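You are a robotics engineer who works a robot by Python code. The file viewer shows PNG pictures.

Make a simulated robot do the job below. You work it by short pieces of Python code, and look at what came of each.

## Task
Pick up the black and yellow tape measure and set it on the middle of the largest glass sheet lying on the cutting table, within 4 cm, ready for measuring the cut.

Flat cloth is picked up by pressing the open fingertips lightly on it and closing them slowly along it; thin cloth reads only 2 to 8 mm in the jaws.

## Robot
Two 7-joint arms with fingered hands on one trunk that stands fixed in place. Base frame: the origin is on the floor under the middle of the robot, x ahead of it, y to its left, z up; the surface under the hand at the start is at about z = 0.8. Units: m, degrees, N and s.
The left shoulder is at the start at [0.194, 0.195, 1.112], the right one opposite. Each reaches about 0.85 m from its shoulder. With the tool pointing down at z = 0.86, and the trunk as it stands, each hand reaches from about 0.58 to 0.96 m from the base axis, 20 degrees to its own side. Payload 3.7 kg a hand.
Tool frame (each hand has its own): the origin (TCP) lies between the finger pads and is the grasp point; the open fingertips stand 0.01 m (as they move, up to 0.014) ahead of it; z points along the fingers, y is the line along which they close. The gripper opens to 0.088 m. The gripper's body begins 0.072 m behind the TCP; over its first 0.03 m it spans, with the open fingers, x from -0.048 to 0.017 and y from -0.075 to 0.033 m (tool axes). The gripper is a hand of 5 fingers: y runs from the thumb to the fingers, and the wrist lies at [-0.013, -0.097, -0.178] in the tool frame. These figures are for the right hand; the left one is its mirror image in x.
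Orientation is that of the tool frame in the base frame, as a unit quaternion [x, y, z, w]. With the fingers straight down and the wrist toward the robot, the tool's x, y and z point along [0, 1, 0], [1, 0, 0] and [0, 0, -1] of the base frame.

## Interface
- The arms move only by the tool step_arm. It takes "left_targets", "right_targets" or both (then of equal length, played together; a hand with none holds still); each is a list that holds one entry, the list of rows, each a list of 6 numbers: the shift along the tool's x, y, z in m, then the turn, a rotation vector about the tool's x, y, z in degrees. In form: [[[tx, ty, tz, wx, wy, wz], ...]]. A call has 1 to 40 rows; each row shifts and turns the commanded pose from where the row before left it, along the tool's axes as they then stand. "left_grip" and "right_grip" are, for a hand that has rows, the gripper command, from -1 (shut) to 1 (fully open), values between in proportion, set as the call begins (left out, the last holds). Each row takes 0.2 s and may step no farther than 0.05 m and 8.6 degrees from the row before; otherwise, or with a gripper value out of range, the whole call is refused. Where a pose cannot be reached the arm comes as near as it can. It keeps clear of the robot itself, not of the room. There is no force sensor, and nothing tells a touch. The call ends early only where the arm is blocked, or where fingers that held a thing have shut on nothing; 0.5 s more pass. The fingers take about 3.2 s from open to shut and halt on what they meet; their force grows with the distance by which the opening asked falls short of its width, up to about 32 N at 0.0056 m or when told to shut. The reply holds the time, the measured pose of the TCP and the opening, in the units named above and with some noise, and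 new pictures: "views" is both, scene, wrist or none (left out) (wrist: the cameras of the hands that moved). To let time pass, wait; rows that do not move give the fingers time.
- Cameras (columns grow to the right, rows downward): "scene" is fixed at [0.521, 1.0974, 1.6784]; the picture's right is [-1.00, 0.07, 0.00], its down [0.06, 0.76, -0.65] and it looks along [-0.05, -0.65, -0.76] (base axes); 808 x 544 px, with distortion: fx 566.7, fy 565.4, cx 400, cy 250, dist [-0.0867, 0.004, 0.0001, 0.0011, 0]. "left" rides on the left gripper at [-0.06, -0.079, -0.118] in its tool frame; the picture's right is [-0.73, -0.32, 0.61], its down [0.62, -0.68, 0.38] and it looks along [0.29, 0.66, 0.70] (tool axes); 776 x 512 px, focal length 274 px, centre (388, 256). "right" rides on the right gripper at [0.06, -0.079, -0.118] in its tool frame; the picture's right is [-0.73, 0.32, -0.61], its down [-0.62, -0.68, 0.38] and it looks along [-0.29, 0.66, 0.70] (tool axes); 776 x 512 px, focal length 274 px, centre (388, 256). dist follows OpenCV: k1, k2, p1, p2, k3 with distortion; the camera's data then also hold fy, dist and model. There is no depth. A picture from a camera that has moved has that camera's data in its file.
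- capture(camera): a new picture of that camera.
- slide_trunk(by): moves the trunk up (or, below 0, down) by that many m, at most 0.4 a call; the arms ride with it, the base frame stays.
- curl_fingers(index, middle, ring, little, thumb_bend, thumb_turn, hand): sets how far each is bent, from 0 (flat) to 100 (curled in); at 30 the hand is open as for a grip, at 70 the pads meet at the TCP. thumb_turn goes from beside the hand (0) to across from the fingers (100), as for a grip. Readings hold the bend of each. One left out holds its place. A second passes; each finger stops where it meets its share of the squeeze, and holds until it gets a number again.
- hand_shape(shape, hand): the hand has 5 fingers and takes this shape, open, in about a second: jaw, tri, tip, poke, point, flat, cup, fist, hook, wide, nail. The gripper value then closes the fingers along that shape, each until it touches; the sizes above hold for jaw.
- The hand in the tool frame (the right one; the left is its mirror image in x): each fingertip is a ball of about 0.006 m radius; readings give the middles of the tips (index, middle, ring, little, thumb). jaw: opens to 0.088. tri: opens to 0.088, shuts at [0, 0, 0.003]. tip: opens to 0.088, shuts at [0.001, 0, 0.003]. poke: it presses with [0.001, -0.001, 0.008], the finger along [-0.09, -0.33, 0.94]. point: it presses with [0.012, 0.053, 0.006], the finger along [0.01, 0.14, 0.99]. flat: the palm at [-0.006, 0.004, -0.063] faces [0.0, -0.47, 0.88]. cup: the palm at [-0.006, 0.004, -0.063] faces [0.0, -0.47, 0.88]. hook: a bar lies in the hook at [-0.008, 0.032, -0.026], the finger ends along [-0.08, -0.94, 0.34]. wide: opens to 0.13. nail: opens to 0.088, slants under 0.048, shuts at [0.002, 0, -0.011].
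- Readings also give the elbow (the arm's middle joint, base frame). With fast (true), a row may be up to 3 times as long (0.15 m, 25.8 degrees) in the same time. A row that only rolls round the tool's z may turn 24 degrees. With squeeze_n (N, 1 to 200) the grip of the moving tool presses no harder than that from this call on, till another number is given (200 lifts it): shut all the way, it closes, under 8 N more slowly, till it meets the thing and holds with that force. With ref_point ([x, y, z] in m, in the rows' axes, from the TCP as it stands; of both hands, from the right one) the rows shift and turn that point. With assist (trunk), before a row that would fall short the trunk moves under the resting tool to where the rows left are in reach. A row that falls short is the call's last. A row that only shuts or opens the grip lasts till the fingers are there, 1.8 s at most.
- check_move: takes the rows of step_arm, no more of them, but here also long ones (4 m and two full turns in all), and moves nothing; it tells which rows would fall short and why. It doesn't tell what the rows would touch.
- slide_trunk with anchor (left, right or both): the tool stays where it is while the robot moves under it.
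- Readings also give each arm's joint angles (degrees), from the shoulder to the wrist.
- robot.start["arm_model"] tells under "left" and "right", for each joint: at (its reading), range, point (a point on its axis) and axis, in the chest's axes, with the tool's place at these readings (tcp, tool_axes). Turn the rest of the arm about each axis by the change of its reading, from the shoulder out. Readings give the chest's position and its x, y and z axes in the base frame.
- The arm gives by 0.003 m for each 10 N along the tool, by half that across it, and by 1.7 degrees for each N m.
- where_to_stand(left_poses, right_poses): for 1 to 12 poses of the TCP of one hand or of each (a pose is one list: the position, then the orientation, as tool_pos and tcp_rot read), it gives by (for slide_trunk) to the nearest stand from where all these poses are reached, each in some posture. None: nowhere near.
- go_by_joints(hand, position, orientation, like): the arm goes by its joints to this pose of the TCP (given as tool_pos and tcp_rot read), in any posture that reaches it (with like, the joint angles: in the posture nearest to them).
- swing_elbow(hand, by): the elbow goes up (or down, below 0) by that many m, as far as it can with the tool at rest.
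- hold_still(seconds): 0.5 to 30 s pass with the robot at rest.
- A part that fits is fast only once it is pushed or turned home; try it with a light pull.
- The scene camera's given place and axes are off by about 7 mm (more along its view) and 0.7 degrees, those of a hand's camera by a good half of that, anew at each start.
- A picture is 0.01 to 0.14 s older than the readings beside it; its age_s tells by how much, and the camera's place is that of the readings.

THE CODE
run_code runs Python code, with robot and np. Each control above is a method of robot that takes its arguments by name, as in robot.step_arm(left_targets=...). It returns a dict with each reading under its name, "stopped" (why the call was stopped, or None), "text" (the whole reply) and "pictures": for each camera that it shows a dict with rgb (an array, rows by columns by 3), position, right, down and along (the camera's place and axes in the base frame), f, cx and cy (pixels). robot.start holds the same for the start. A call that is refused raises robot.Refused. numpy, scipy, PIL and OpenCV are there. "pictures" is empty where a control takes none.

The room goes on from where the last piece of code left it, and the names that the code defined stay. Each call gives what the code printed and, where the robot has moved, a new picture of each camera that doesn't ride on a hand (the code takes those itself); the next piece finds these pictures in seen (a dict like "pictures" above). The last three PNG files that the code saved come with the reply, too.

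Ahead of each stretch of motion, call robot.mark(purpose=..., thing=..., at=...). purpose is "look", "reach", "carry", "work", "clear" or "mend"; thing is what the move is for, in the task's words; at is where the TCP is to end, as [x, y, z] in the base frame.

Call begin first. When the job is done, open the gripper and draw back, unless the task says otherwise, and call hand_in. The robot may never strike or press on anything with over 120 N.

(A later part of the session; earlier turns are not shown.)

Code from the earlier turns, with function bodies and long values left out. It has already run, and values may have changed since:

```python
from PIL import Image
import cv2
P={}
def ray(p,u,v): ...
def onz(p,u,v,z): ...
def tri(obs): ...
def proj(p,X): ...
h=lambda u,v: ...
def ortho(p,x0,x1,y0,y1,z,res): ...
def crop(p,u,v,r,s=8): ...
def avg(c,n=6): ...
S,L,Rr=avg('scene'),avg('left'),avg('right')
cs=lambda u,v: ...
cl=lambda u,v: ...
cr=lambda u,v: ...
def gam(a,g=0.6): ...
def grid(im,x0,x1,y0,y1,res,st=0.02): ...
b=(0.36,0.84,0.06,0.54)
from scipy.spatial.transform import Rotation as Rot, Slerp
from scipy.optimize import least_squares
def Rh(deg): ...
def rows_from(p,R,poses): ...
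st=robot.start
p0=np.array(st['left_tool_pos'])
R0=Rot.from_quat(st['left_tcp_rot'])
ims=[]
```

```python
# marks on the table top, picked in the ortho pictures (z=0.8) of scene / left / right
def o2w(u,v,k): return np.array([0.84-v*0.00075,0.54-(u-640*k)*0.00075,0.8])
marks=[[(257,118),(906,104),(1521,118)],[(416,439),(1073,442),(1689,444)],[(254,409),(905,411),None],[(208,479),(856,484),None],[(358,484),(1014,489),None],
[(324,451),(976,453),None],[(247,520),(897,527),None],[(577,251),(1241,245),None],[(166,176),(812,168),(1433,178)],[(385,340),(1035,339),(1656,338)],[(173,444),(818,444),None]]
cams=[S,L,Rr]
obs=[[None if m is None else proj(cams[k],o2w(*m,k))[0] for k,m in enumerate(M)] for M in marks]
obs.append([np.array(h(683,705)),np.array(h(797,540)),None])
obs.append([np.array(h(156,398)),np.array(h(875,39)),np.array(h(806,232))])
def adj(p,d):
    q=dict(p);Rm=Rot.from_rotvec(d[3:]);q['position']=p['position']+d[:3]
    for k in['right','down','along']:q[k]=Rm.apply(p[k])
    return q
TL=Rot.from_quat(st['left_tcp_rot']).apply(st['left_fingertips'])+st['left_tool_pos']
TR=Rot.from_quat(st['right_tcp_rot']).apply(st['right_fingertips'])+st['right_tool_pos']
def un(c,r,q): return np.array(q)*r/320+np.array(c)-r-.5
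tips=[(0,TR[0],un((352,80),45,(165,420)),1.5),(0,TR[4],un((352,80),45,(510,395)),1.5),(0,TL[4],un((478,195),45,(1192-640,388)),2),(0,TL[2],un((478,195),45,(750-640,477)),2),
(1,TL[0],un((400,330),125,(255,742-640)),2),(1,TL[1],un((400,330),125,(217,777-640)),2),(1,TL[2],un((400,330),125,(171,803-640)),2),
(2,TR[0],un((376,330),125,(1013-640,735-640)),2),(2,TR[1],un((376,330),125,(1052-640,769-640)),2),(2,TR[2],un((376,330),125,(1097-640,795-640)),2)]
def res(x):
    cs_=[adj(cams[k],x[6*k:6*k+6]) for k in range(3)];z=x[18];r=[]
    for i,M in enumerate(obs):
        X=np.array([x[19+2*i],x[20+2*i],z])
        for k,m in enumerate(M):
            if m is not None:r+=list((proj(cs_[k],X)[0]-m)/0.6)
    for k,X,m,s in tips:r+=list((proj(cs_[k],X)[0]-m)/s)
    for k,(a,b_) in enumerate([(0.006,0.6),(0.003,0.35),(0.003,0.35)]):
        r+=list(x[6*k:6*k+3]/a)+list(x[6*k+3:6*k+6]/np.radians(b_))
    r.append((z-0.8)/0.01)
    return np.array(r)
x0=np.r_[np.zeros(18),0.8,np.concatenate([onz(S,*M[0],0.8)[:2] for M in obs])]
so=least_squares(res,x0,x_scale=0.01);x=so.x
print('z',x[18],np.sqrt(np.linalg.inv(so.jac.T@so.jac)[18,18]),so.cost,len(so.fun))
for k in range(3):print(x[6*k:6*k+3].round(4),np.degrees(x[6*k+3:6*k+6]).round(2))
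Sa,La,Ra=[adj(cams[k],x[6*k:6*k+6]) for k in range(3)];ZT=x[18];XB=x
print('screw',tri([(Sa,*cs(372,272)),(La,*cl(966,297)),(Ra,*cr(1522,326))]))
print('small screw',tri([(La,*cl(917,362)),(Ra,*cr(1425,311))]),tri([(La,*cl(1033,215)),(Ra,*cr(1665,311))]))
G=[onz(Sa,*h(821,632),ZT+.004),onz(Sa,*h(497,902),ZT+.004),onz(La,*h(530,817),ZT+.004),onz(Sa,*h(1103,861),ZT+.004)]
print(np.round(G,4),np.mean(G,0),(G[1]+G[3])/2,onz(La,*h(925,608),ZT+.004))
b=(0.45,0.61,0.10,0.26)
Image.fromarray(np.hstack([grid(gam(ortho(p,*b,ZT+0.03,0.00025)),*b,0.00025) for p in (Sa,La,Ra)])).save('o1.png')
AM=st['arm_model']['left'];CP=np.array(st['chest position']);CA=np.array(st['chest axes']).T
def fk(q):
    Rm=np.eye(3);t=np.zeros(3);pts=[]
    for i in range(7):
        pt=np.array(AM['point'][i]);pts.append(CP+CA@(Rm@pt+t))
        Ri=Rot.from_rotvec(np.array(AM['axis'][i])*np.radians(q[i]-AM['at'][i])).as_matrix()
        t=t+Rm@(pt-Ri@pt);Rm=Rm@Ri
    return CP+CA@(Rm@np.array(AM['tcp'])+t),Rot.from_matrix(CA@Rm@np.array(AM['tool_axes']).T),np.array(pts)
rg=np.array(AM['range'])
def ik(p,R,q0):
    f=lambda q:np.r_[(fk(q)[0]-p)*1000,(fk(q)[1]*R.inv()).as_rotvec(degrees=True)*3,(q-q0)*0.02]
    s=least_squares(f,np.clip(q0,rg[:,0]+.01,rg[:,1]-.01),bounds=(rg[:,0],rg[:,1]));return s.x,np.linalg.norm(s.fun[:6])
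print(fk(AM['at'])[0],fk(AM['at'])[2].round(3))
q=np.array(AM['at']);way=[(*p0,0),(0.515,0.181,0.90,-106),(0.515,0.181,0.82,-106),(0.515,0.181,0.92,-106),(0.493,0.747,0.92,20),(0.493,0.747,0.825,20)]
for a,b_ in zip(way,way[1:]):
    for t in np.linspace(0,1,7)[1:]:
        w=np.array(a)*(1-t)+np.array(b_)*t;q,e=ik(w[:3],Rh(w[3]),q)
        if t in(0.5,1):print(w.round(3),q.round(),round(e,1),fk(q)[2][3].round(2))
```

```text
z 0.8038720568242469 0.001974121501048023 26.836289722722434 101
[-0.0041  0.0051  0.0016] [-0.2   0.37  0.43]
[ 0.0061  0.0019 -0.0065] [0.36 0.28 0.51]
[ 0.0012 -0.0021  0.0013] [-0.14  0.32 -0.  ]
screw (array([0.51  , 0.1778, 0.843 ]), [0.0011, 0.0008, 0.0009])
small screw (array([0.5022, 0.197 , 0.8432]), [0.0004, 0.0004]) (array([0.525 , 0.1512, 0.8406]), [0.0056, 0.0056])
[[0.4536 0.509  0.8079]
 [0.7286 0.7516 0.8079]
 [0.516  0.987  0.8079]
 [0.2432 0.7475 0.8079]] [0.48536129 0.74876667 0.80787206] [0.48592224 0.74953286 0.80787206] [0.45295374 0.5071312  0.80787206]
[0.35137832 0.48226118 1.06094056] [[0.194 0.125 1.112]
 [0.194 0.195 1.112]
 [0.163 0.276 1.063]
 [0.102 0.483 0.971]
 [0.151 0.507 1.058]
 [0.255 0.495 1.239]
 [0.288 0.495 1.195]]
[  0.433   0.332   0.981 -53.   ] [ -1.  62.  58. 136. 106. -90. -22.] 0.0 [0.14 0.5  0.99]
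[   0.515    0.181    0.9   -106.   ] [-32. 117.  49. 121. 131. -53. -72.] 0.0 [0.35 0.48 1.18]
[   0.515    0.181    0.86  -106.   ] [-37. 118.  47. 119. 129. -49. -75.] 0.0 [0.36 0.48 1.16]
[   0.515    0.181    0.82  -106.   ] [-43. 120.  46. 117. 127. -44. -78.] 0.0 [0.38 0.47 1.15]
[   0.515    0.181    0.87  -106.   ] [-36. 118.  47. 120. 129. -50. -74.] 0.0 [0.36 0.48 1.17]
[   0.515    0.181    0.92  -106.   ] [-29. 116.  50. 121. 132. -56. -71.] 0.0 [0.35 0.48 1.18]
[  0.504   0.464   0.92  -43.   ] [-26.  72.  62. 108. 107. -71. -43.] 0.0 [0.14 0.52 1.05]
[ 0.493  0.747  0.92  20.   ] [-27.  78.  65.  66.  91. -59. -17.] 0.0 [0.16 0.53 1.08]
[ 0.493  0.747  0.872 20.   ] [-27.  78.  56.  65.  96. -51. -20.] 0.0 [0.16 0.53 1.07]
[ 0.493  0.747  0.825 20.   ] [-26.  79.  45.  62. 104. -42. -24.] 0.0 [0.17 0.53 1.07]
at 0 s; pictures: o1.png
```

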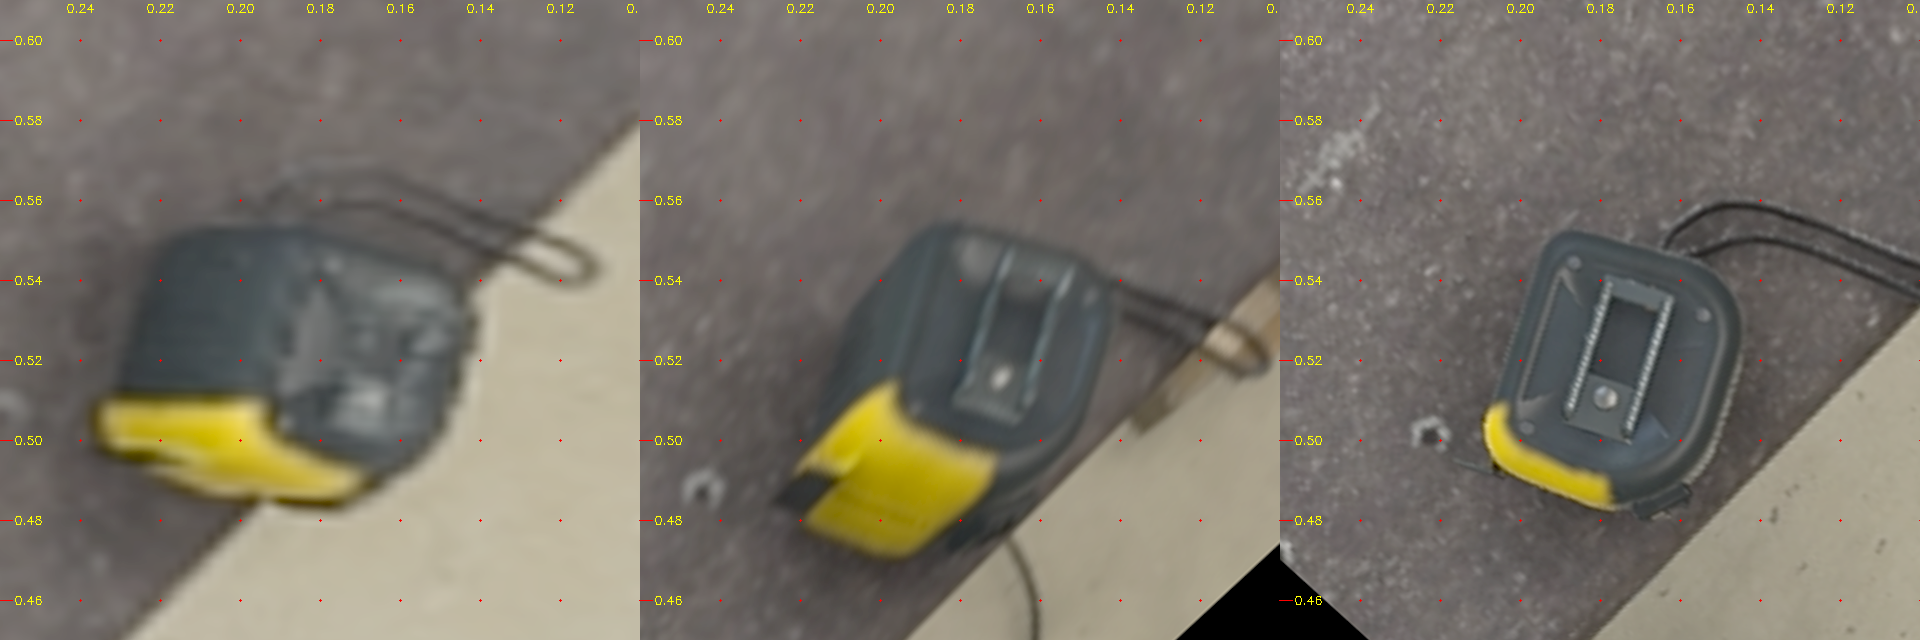

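```python
def bez(pts,t):
    pts=[np.array(p,float) for p in pts]
    while len(pts)>1: pts=[a*(1-t)+b*t for a,b in zip(pts,pts[1:])]
    return pts[0]
def prof(n,a=3,b=3):
    v=np.array([min(1,(i+1)/(a+1),(n-i)/(b+1)) for i in range(n)]);return np.cumsum(v)/v.sum()
GR=np.array([0.515,0.177,0.825]);HD=-106
pre=GR+[0,0,0.055]
sl=Slerp([0,1],Rot.concatenate([R0,Rh(HD)]))
poses=[(bez([p0,(0.45,0.37,1.01),(0.515,0.19,0.96),pre],t),sl(t)) for t in prof(16,2,3).clip(0,1)]
rows=rows_from(p0,R0,poses);a=np.array(rows)
print(np.linalg.norm(a[:,:3],axis=1).max(),np.linalg.norm(a[:,3:],axis=1).max())
c=robot.check_move(left_targets=[rows]);print(c['text'])
if 'fall short' not in c['text'] or 'no row' in c['text']:
    robot.mark(purpose='reach',thing='black and yellow tape measure',at=GR.tolist())
    r=robot.step_arm(left_targets=[rows],views='wrist');print(r['text'])
    cmd=poses[-1]
    L2=avg('left',4);R2=avg('right',4)
    Image.fromarray(gam(L2['rgb'],0.75)).resize((1552,1024),Image.BICUBIC).save('l.png')
    Image.fromarray(gam(R2['rgb'],0.75)).resize((1552,1024),Image.BICUBIC).save('r.png')
```

```text
0.036472982547256894 7.851855050997866
every row is in reach
left fingertips at the last pose, as now bent (base frame): [[0.498, 0.131, 0.877], [0.511, 0.126, 0.876], [0.524, 0.122, 0.879], [0.537, 0.121, 0.895], [0.53, 0.225, 0.878]]
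time_s: 3.7
left_tool_pos: [0.5158, 0.1765, 0.879]
left_tcp_rot: [0.99, -0.141, -0.002, 0.001]
left_gripper_width: 0.0875
left_shape: jaw
left_bend: [30.0, 30.0, 30.0, 30.0, 30.0, 97.0]
left_fingertips: [[-0.0056, 0.049, 0.0018], [0.0089, 0.05, 0.0032], [0.0229, 0.0499, 0.0001], [0.0369, 0.048, -0.0159], [0.0003, -0.0502, 0.0007]]
left_joint angles: [-36.2, 117.6, 50.1, 120.2, 128.7, -51.1, -72.1]
left_elbow: [0.3605, 0.4815, 1.1665]
right_tool_pos: [0.5439, 0.0924, 1.0209]
right_tcp_rot: [0.707, 0.707, 0.001, 0.0]
right_gripper_width: 0.0878
right_shape: jaw
right_bend: [30.0, 30.0, 30.0, 30.0, 30.0, 97.0]
right_fingertips: [[0.0043, 0.049, 0.0026], [-0.0087, 0.0499, 0.0029], [-0.0225, 0.0498, -0.0001], [-0.0354, 0.0478, -0.0166], [-0.0004, -0.0502, 0.0008]]
right_joint angles: [118.9, 7.2, -73.6, 118.1, -120.5, 114.6, -81.5]
right_elbow: [0.5259, -0.2075, 1.116]
left joints allow a turn about the tool's z of: [80.0, -40.0]
trunk travel left (down, up): [-0.137, 0.278]
chest position: [0.1769, -0.0009, 1.1209]
chest axes: [[0.8714, 0.0, -0.4907], [0.0, 1.0, 0.0001], [0.4907, -0.0001, 0.8714]]
at 4 s; pictures: scene, l.png, r.png
```

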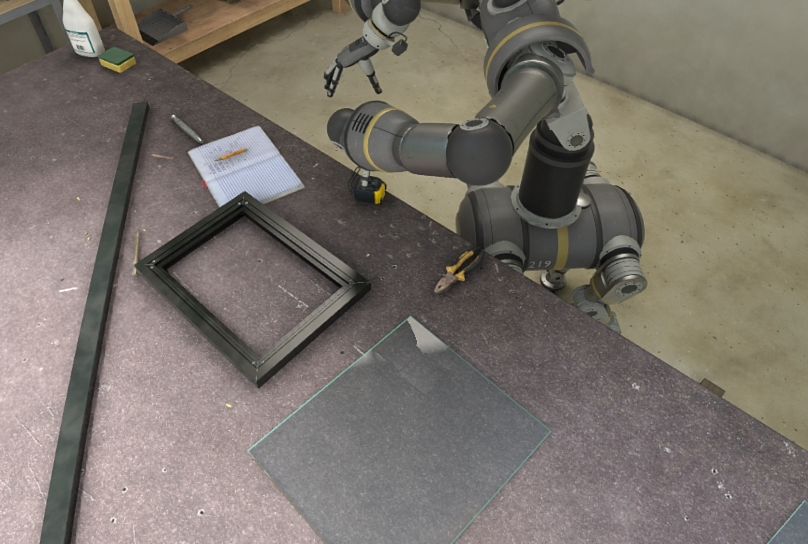

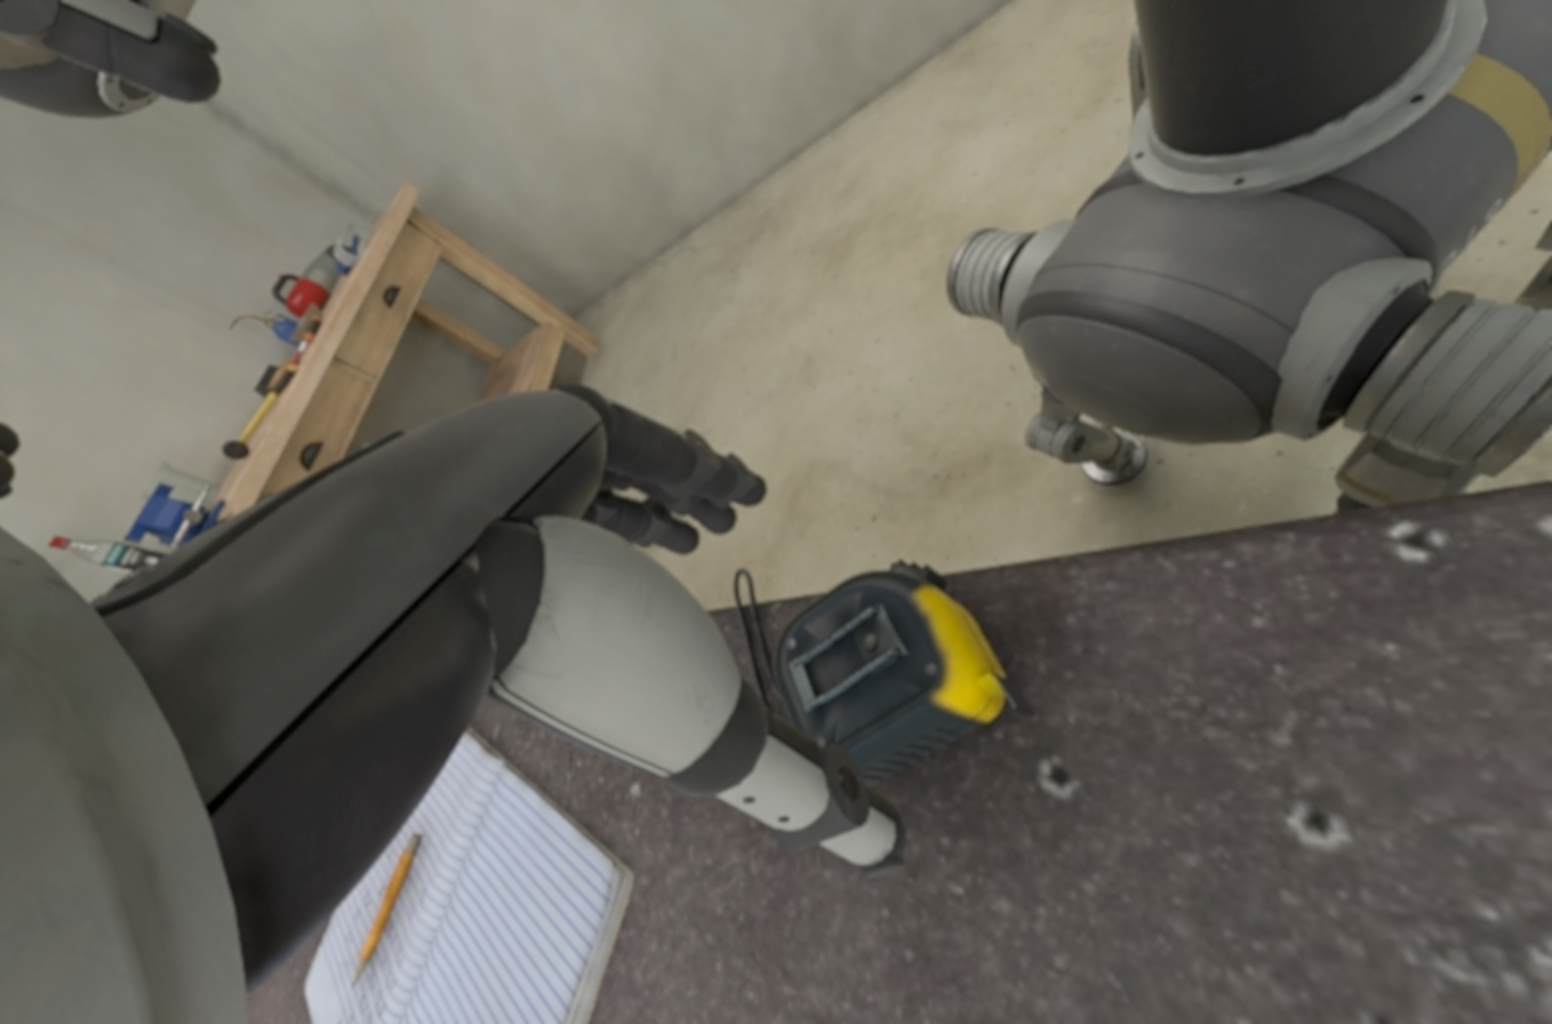

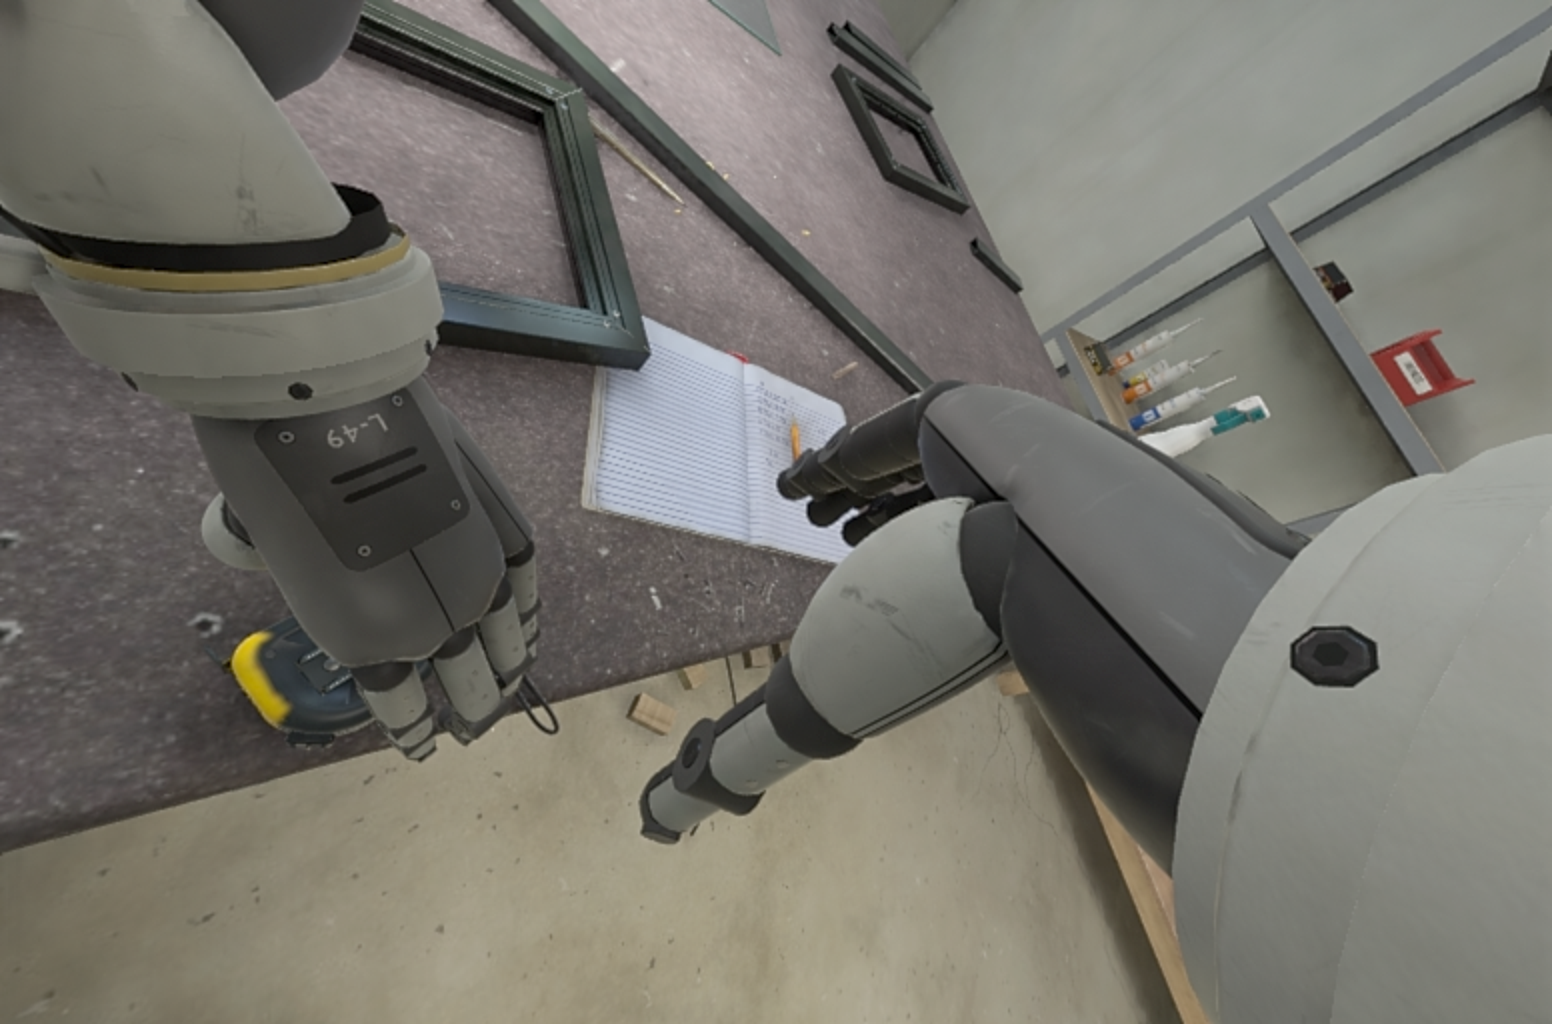

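```python
def B(p): return np.stack([p['right'],p['down'],p['along']],1)
def adjL(p,x=None):
    x=XB if x is None else x
    M=B(p)@B(L).T;return adj(p,np.r_[M@x[6:9],M@x[9:12]])
L2a=adjL(L2)
print('screw',tri([(L2a,*h(870,641)),(Ra,*cr(1522,326)),(Sa,*cs(372,272))]),onz(L2a,*h(870,641),0.843))
print('small',tri([(L2a,*h(930,668)),(Ra,*cr(1425,311))]),tri([(L2a,*h(792,644)),(Ra,*cr(1665,311))]))
ex=[(1,h(1058,777)),(5,h(1318,825))]
for i,m in ex: print(onz(L2a,*m,ZT),XB[19+2*i:21+2*i])
def res2(x):
    q=adjL(L2,x)
    return np.r_[res(x),np.concatenate([(proj(q,[x[19+2*i],x[20+2*i],x[18]])[0]-m)/1.5 for i,m in ex])]
so=least_squares(res2,XB,x_scale=0.01);XB=x=so.x;ZT=x[18];print(ZT,so.cost)
for k in range(3):print(x[6*k:6*k+3].round(4),np.degrees(x[6*k+3:6*k+6]).round(2))
Sa,La,Ra=[adj(cams[k],x[6*k:6*k+6]) for k in range(3)];L2a=adjL(L2)
print('screw',tri([(L2a,*h(870,641)),(Ra,*cr(1522,326)),(Sa,*cs(372,272))]))
G=[onz(Sa,*h(821,632),ZT+.004),onz(Sa,*h(497,902),ZT+.004),onz(La,*h(530,817),ZT+.004),onz(Sa,*h(1103,861),ZT+.004)]
print(np.round(G,4),np.mean(G,0))
b=(0.45,0.61,0.10,0.26);ims=[]
for p in (L2a,Ra):
    im=grid(gam(ortho(p,*b,ZT+0.032,0.00025)),*b,0.00025)
    for X in list(Rh(HD).apply(r['left_fingertips'])+r['left_tool_pos'])+[r['left_tool_pos']]:
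        cv2.circle(im,(int((b[3]-X[1])/0.00025),int((b[1]-X[0])/0.00025)),24,(0,255,0),1)
    ims.append(im)
Image.fromarray(np.hstack(ims)).save('o1.png')
```

```text
screw (array([0.5106, 0.1781, 0.8432]), [0.0011, 0.0014, 0.0005]) [0.51173194 0.17731097 0.843     ]
small (array([0.5033, 0.1969, 0.8433]), [0.0015, 0.0015]) (array([0.5311, 0.1543, 0.841 ]), [0.0012, 0.0012])
[0.50780011 0.22830902 0.80387206] [0.50596541 0.22930658]
[0.47490956 0.27028901 0.80387206] [0.49826099 0.29843017]
0.7964260210438631 471.2652927847236
[0.0061 0.0143 0.0023] [-0.41  1.23  0.12]
[-0.0022 -0.0019  0.0036] [0.85 1.28 0.46]
[ 0.0006 -0.0018  0.0022] [-0.96  1.08  0.31]
screw (array([0.508 , 0.1776, 0.8395]), [0.0081, 0.004, 0.0046])
[[0.4465 0.5075 0.8004]
 [0.7253 0.7538 0.8004]
 [0.5132 1.0142 0.8004]
 [0.2339 0.7493 0.8004]] [0.47973717 0.7562145  0.80042602]
at 4 s; pictures: o1.png
```

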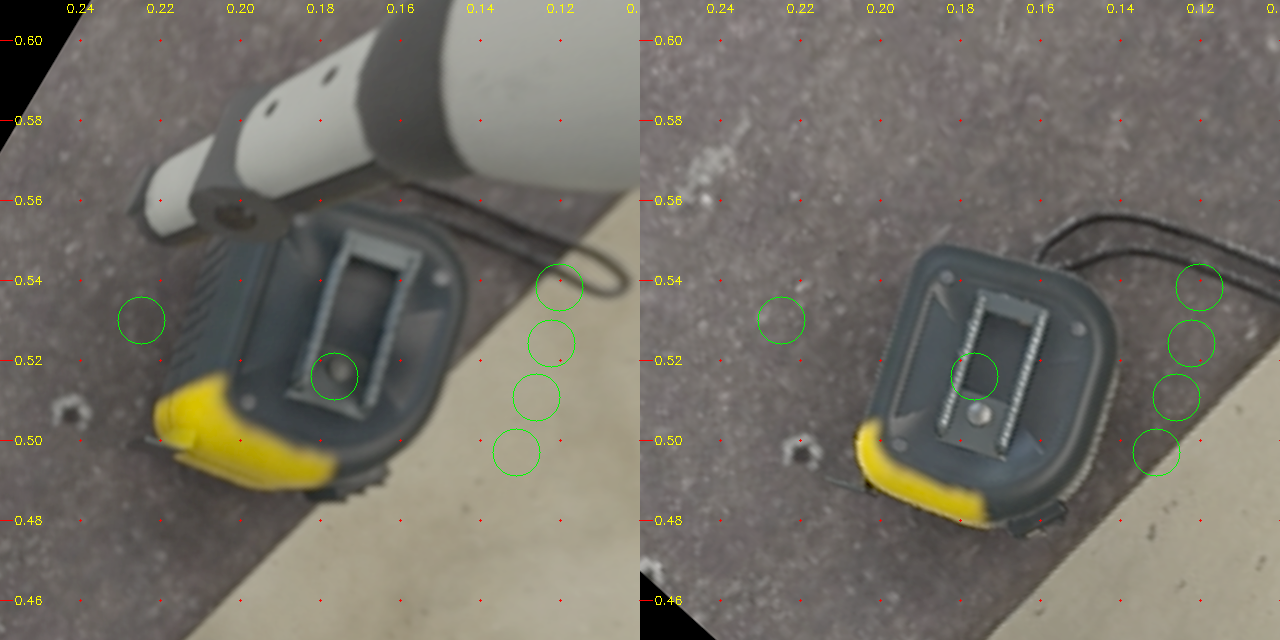

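```python
ex=[(1,h(1058,777)),(4,h(1318,825))]
so=least_squares(res2,x0,x_scale=0.01);XB=x=so.x;ZT=x[18];print(ZT,so.cost)
Sa,La,Ra=[adj(cams[k],x[6*k:6*k+6]) for k in range(3)];L2a=adjL(L2)
sc=tri([(L2a,*h(870,641)),(Ra,*cr(1522,326)),(Sa,*cs(372,272))]);print('screw',sc)
G=[onz(Sa,*h(821,632),ZT+.004),onz(Sa,*h(497,902),ZT+.004),onz(La,*h(530,817),ZT+.004),onz(Sa,*h(1103,861),ZT+.004)]
print(np.round(G,4),np.mean(G,0))
assert so.cost<60 and abs(ZT-0.804)<0.004 and np.linalg.norm(sc[0][:2]-[0.5105,0.178])<0.003
GR=np.array([0.5165,0.1765,ZT+0.022])
poses=[(cmd[0]*(1-t)+GR*t,Rh(HD)) for t in (0.25,0.6,0.87,1)]
robot.mark(purpose='reach',thing='black and yellow tape measure',at=GR.tolist())
r=robot.step_arm(left_targets=[rows_from(*cmd,poses)]);cmd=poses[-1];print(r['stopped'],r['left_tool_pos'])
if r['stopped'] is None:
    r=robot.step_arm(left_targets=[[[0]*6]],left_grip=-1,squeeze_n=20,views='wrist');print(r['text'])
L3=avg('left',3);R3=avg('right',3)
Image.fromarray(gam(L3['rgb'],0.75)).resize((1552,1024),Image.BICUBIC).save('l.png')
Image.fromarray(gam(R3['rgb'],0.75)).resize((1552,1024),Image.BICUBIC).save('r.png')
```

```text
0.8033652854023581 27.887967000553033
screw (array([0.5112, 0.1774, 0.8425]), [0.0003, 0.001, 0.0009])
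[[0.4541 0.5087 0.8074]
 [0.7291 0.7519 0.8074]
 [0.5155 0.9867 0.8074]
 [0.2431 0.7471 0.8074]] [0.48543514 0.74861186 0.80736529]
None [0.5178, 0.1756, 0.8256]
time_s: 7.2
left_tool_pos: [0.5176, 0.1755, 0.8257]
left_tcp_rot: [0.99, -0.14, -0.001, 0.0]
left_gripper_width: 0.0466
left_shape: jaw
left_bend: [47.0, 47.0, 48.0, 52.0, 52.0, 99.0]
left_fingertips: [[-0.005, 0.0326, 0.0024], [0.0099, 0.032, 0.0028], [0.0243, 0.0308, 0.0], [0.0365, 0.0287, -0.0099], [-0.0014, -0.0308, 0.0035]]
left_joint angles: [-43.4, 120.0, 48.2, 117.4, 126.5, -44.9, -76.1]
left_elbow: [0.379, 0.4744, 1.1475]
right_tool_pos: [0.5436, 0.0923, 1.0212]
right_tcp_rot: [0.708, 0.707, 0.001, 0.0]
right_gripper_width: 0.0878
right_shape: jaw
right_bend: [30.0, 30.0, 30.0, 30.0, 30.0, 97.0]
right_fingertips: [[0.0043, 0.049, 0.0026], [-0.0087, 0.0499, 0.0029], [-0.0225, 0.0498, -0.0001], [-0.0354, 0.0478, -0.0166], [-0.0004, -0.0502, 0.0008]]
right_joint angles: [118.9, 7.2, -73.6, 118.1, -120.5, 114.7, -81.5]
right_elbow: [0.5259, -0.2075, 1.116]
left joints allow a turn about the tool's z of: [80.0, -30.0]
trunk travel left (down, up): [-0.137, 0.278]
chest position: [0.1765, -0.0008, 1.121]
chest axes: [[0.8716, 0.0, -0.4902], [0.0, 1.0, 0.0], [0.4902, 0.0, 0.8716]]
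at 7 s; pictures: scene, l.png, r.png
```

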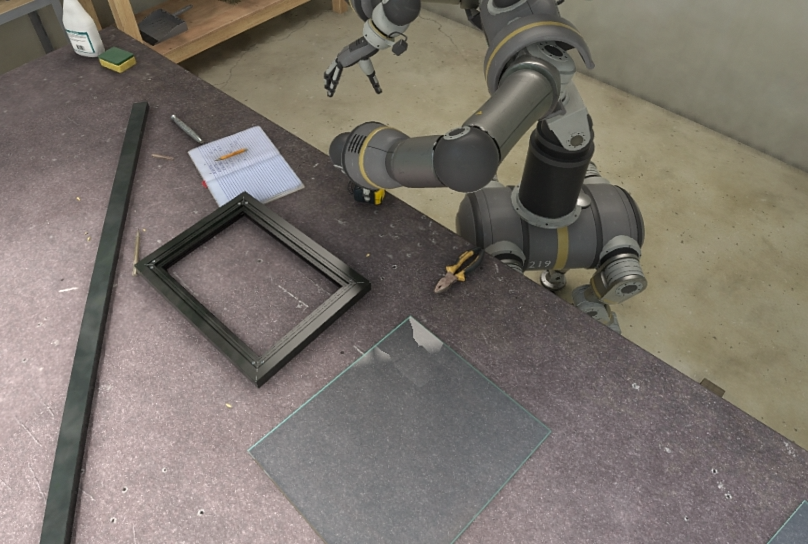

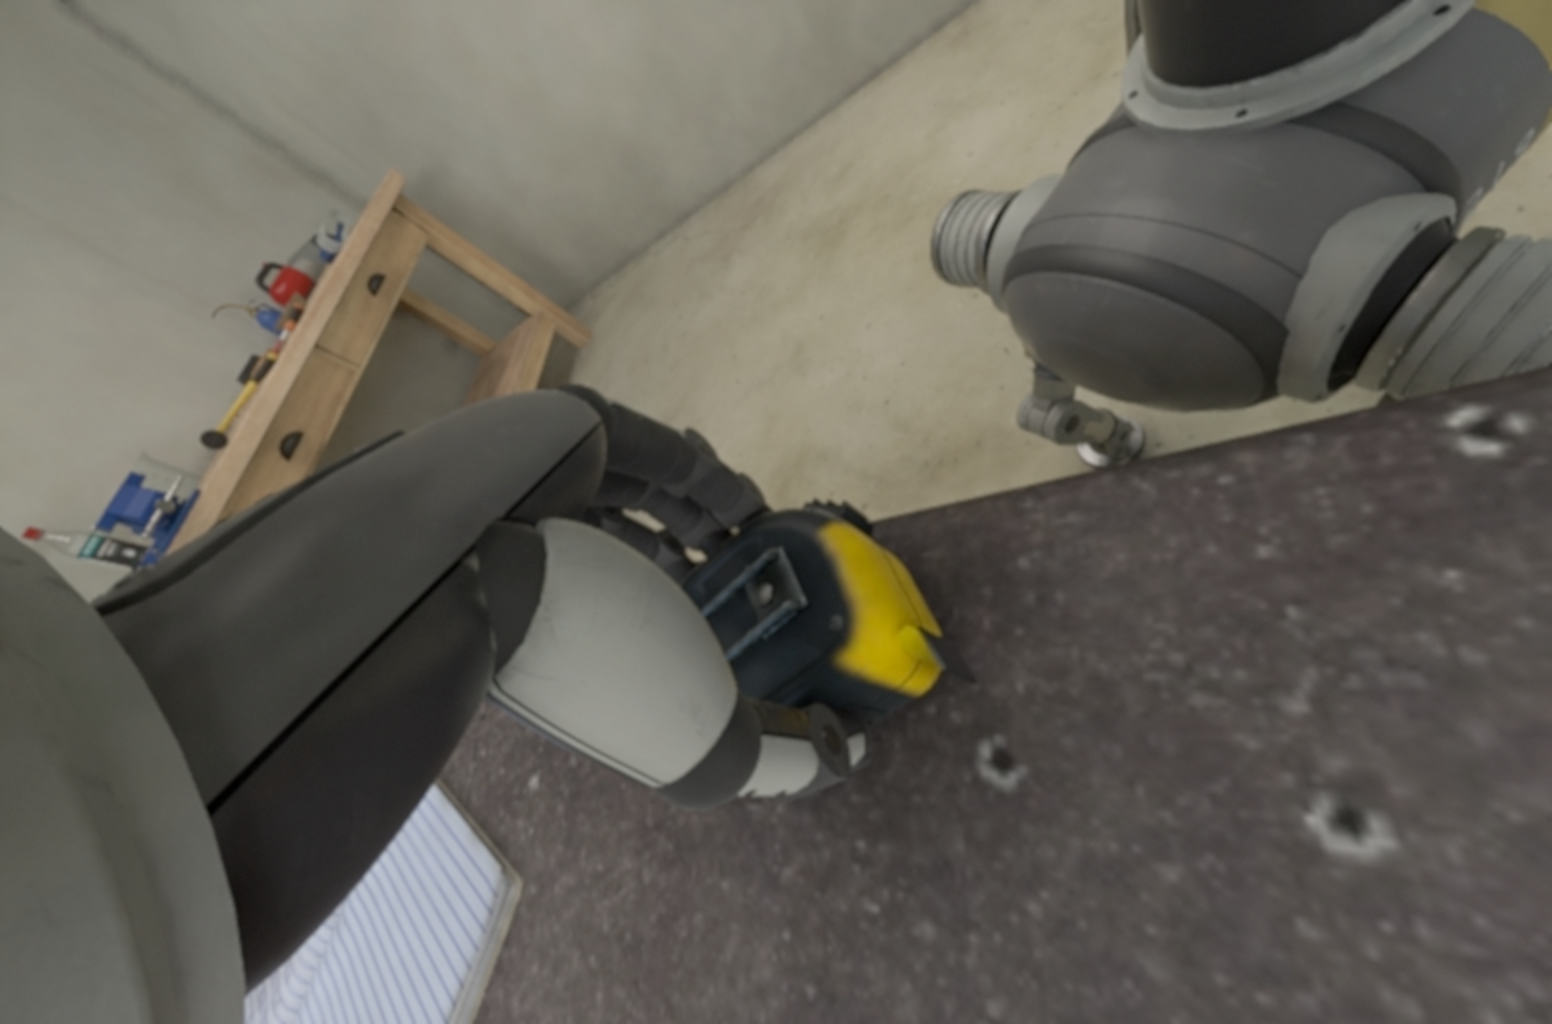

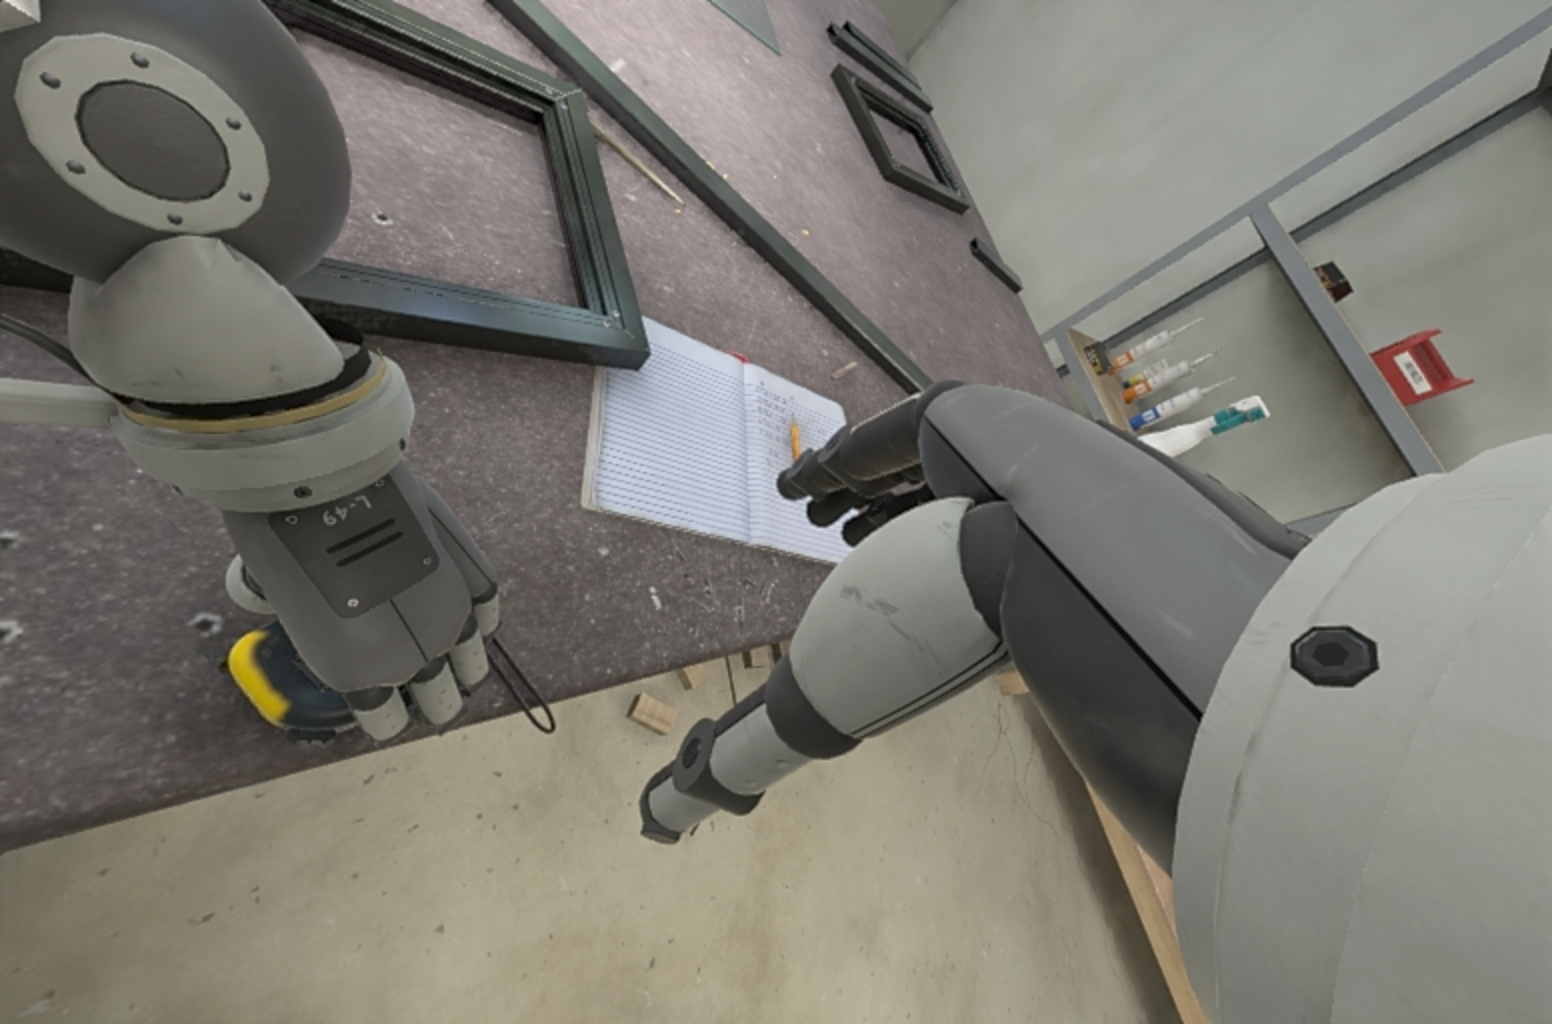

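```python
GC=np.mean(G,0)
Rt=Rot.from_quat(r['left_tcp_rot']);pt=np.array(r['left_tool_pos'])
def camat(p,R):
    q=dict(L3);M=R*Rt.inv();q['position']=np.array(p)+M.apply(L3['position']-pt)
    for k in['right','down','along']:q[k]=M.apply(L3[k])
    return q
c0=onz(Sa,*h(1610,1001),ZT+.004);c1=onz(Sa,*h(1541,1086),ZT+.004);e1=(c1-c0)/np.linalg.norm(c1-c0);e2=np.array([-e1[1],e1[0],0]);print(c0,e1)
for hd in (20,41,55,65,75,85):
    q=camat((GC[0],GC[1],0.89),Rh(hd))
    print(hd,proj(q,[c0,c0+.2*e1,c0+.32*e1,c0+.32*e1+.32*e2,c0+.3*e2]).round().tolist())
def carry(hd,n):
    end=np.array([GC[0],GC[1],0.885])-Rh(hd).apply([0.002,0,0])
    ts=prof(n,3,3).clip(0,1)
    cp=[GR+[0,0,0.02],GR+[0,0.01,0.13],(0.49,0.46,0.93),end+[0,-0.02,0.06],end]
    return [(GR+[0,0,0.007],Rh(HD)),(GR+[0,0,0.02],Rh(HD))]+[(bez(cp,t),Rh(HD+(hd-HD)*t)) for t in ts]
for hd in (41,65,75):
    ps=carry(hd,26);ps.append((ps[-1][0]-[0,0,0.056],ps[-1][1]))
    print(hd,robot.check_move(left_targets=[rows_from(*cmd,ps)])['text'])
    q=np.array(r['left_joint angles'])
    for i,(p,R) in enumerate(ps):
        q,e=ik(p,R,q)
        if i%4==0:print(p.round(3),q.round(),round(e,1))
```

```text
[-0.13125519  0.89805346  0.80736529] [0.84585659 0.53341038 0.        ]
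20 [[-1000.0, -1000.0], [58.0, 1644.0], [124.0, 932.0], [-61.0, 1078.0], [-1000.0, -1000.0]]
41 [[-87.0, 1720.0], [106.0, 804.0], [150.0, 595.0], [64.0, 601.0], [-119.0, 1173.0]]
55 [[27.0, 955.0], [134.0, 600.0], [171.0, 473.0], [111.0, 457.0], [5.0, 737.0]]
65 [[69.0, 729.0], [152.0, 504.0], [187.0, 408.0], [139.0, 383.0], [55.0, 581.0]]
75 [[101.0, 588.0], [170.0, 430.0], [203.0, 354.0], [165.0, 323.0], [93.0, 474.0]]
85 [[127.0, 488.0], [188.0, 371.0], [221.0, 308.0], [189.0, 272.0], [124.0, 395.0]]
41 every row is in reach
left fingertips at the last pose, as now bent (base frame): [[0.515, 0.764, 0.826], [0.505, 0.775, 0.826], [0.495, 0.785, 0.829], [0.485, 0.792, 0.839], [0.465, 0.726, 0.826]]
[0.516 0.176 0.832] [-42. 120.  48. 118. 127. -46. -76.] 0.0
[0.516 0.186 0.871] [-35. 114.  47. 122. 124. -46. -64.] 0.0
[0.51  0.262 0.913] [-22.  92.  46. 127. 111. -55. -40.] 0.0
[0.501 0.388 0.93 ] [-20.  72.  58. 121. 102. -69. -31.] 0.0
[0.494 0.53  0.931] [-21.  66.  66. 106.  95. -73. -27.] 0.0
[0.489 0.656 0.922] [-21.  68.  66.  87.  86. -68. -18.] 0.0
[0.487 0.736 0.899] [-22.  73.  61.  76.  76. -59.   2.] 0.0
[0.487 0.747 0.829] [-22.  74.  47.  73.  72. -46.  17.] 0.0
65 every row is in reach
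left fingertips at the last pose, as now bent (base frame): [[0.506, 0.775, 0.826], [0.493, 0.781, 0.826], [0.48, 0.786, 0.829], [0.467, 0.788, 0.839], [0.476, 0.719, 0.826]]
[0.516 0.176 0.832] [-42. 120.  48. 118. 127. -46. -76.] 0.0
[0.516 0.186 0.871] [-34. 114.  46. 123. 123. -45. -62.] 0.0
[0.51  0.262 0.913] [-21.  90.  46. 129. 106. -54. -32.] 0.0
[0.501 0.388 0.93 ] [-20.  70.  59. 125.  95. -68. -19.] 0.0
[0.494 0.53  0.931] [-21.  64.  66. 111.  84. -71.  -9.] 0.0
[0.489 0.657 0.922] [-21.  66.  66.  94.  72. -67.   7.] 0.0
[0.487 0.736 0.899] [-21.  73.  59.  82.  58. -64.  35.] 0.0
[0.487 0.748 0.829] [-23.  77.  44.  77.  54. -55.  55.] 0.0
75 every row is in reach
left fingertips at the last pose, as now bent (base frame): [[0.501, 0.777, 0.826], [0.487, 0.781, 0.826], [0.473, 0.784, 0.829], [0.46, 0.784, 0.839], [0.481, 0.718, 0.826]]
[0.516 0.176 0.832] [-42. 120.  48. 118. 127. -46. -76.] 0.0
[0.516 0.186 0.871] [-34. 114.  46. 123. 123. -44. -61.] 0.0
[0.51  0.262 0.913] [-21.  90.  46. 130. 104. -53. -29.] 0.0
[0.501 0.388 0.93 ] [-20.  69.  59. 126.  92. -68. -14.] 0.0
[0.494 0.53  0.931] [-21.  63.  66. 113.  80. -71.  -2.] 0.0
[0.489 0.657 0.922] [-21.  66.  65.  97.  66. -69.  17.] 0.0
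[0.487 0.737 0.899] [-21.  75.  57.  83.  53. -68.  47.] 0.0
[0.487 0.748 0.829] [-24.  80.  42.  77.  52. -60.  68.] 0.0
at 7 s; pictures: scene
```

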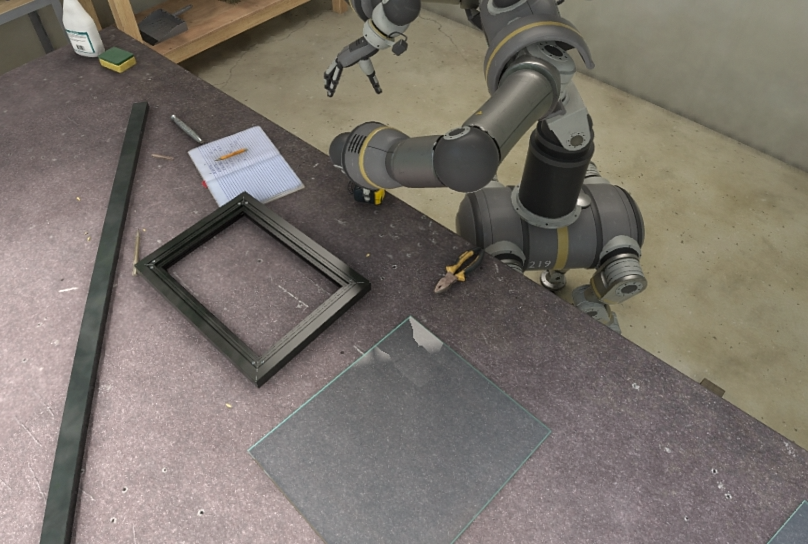

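```python
HD2=63
ps=carry(HD2,24);rows=rows_from(*cmd,ps);a=np.array(rows)
print(np.linalg.norm(a[:,:3],axis=1).max(),np.linalg.norm(a[:,3:],axis=1).max())
assert 'every row' in robot.check_move(left_targets=[rows])['text']
robot.mark(purpose='carry',thing='tape measure to the middle of the largest glass sheet',at=[float(ps[-1][0][0]),float(ps[-1][0][1]),0.829])
r=robot.step_arm(left_targets=[rows],views='wrist');print(r['text']);cmd=ps[-1]
L4=avg('left',4)
Image.fromarray(gam(L4['rgb'],0.8)).resize((1552,1024),Image.BICUBIC).save('l.png')
b=(-0.4,1.2,0.3,1.9)
Image.fromarray(grid(ortho(adjL(L4),*b,ZT+.004,0.0016),*b,0.0016,0.1)).save('o1.png')
```

```text
0.03932689511536942 8.047619047619081
time_s: 12.8
left_tool_pos: [0.4877, 0.748, 0.8838]
left_tcp_rot: [0.231, 0.973, -0.001, 0.002]
left_gripper_width: 0.0454
left_shape: jaw
left_bend: [47.0, 47.0, 48.0, 52.0, 52.0, 100.0]
left_fingertips: [[-0.0056, 0.0307, 0.003], [0.009, 0.0312, 0.003], [0.0226, 0.0312, -0.0001], [0.0356, 0.0265, -0.0101], [0.0004, -0.0314, 0.0036]]
left_joint angles: [-15.9, 74.5, 51.4, 79.4, 53.0, -65.5, 45.6]
left_elbow: [0.158, 0.5238, 1.0513]
right_tool_pos: [0.5438, 0.0926, 1.0211]
right_tcp_rot: [0.708, 0.707, 0.001, 0.0]
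right_gripper_width: 0.0878
right_shape: jaw
right_bend: [30.0, 30.0, 30.0, 30.0, 30.0, 97.0]
right_fingertips: [[0.0043, 0.049, 0.0026], [-0.0087, 0.0499, 0.0029], [-0.0225, 0.0498, -0.0001], [-0.0354, 0.0478, -0.0166], [-0.0004, -0.0502, 0.0008]]
right_joint angles: [118.7, 7.3, -73.7, 118.0, -120.6, 114.5, -81.5]
right_elbow: [0.5273, -0.2064, 1.1174]
left joints allow a turn about the tool's z of: [70.0, -100.0]
trunk travel left (down, up): [-0.137, 0.278]
chest position: [0.1764, -0.0002, 1.1227]
chest axes: [[0.8728, -0.0001, -0.4881], [0.0, 1.0, -0.0002], [0.4881, 0.0002, 0.8728]]
at 13 s; pictures: scene, l.png, o1.png
```

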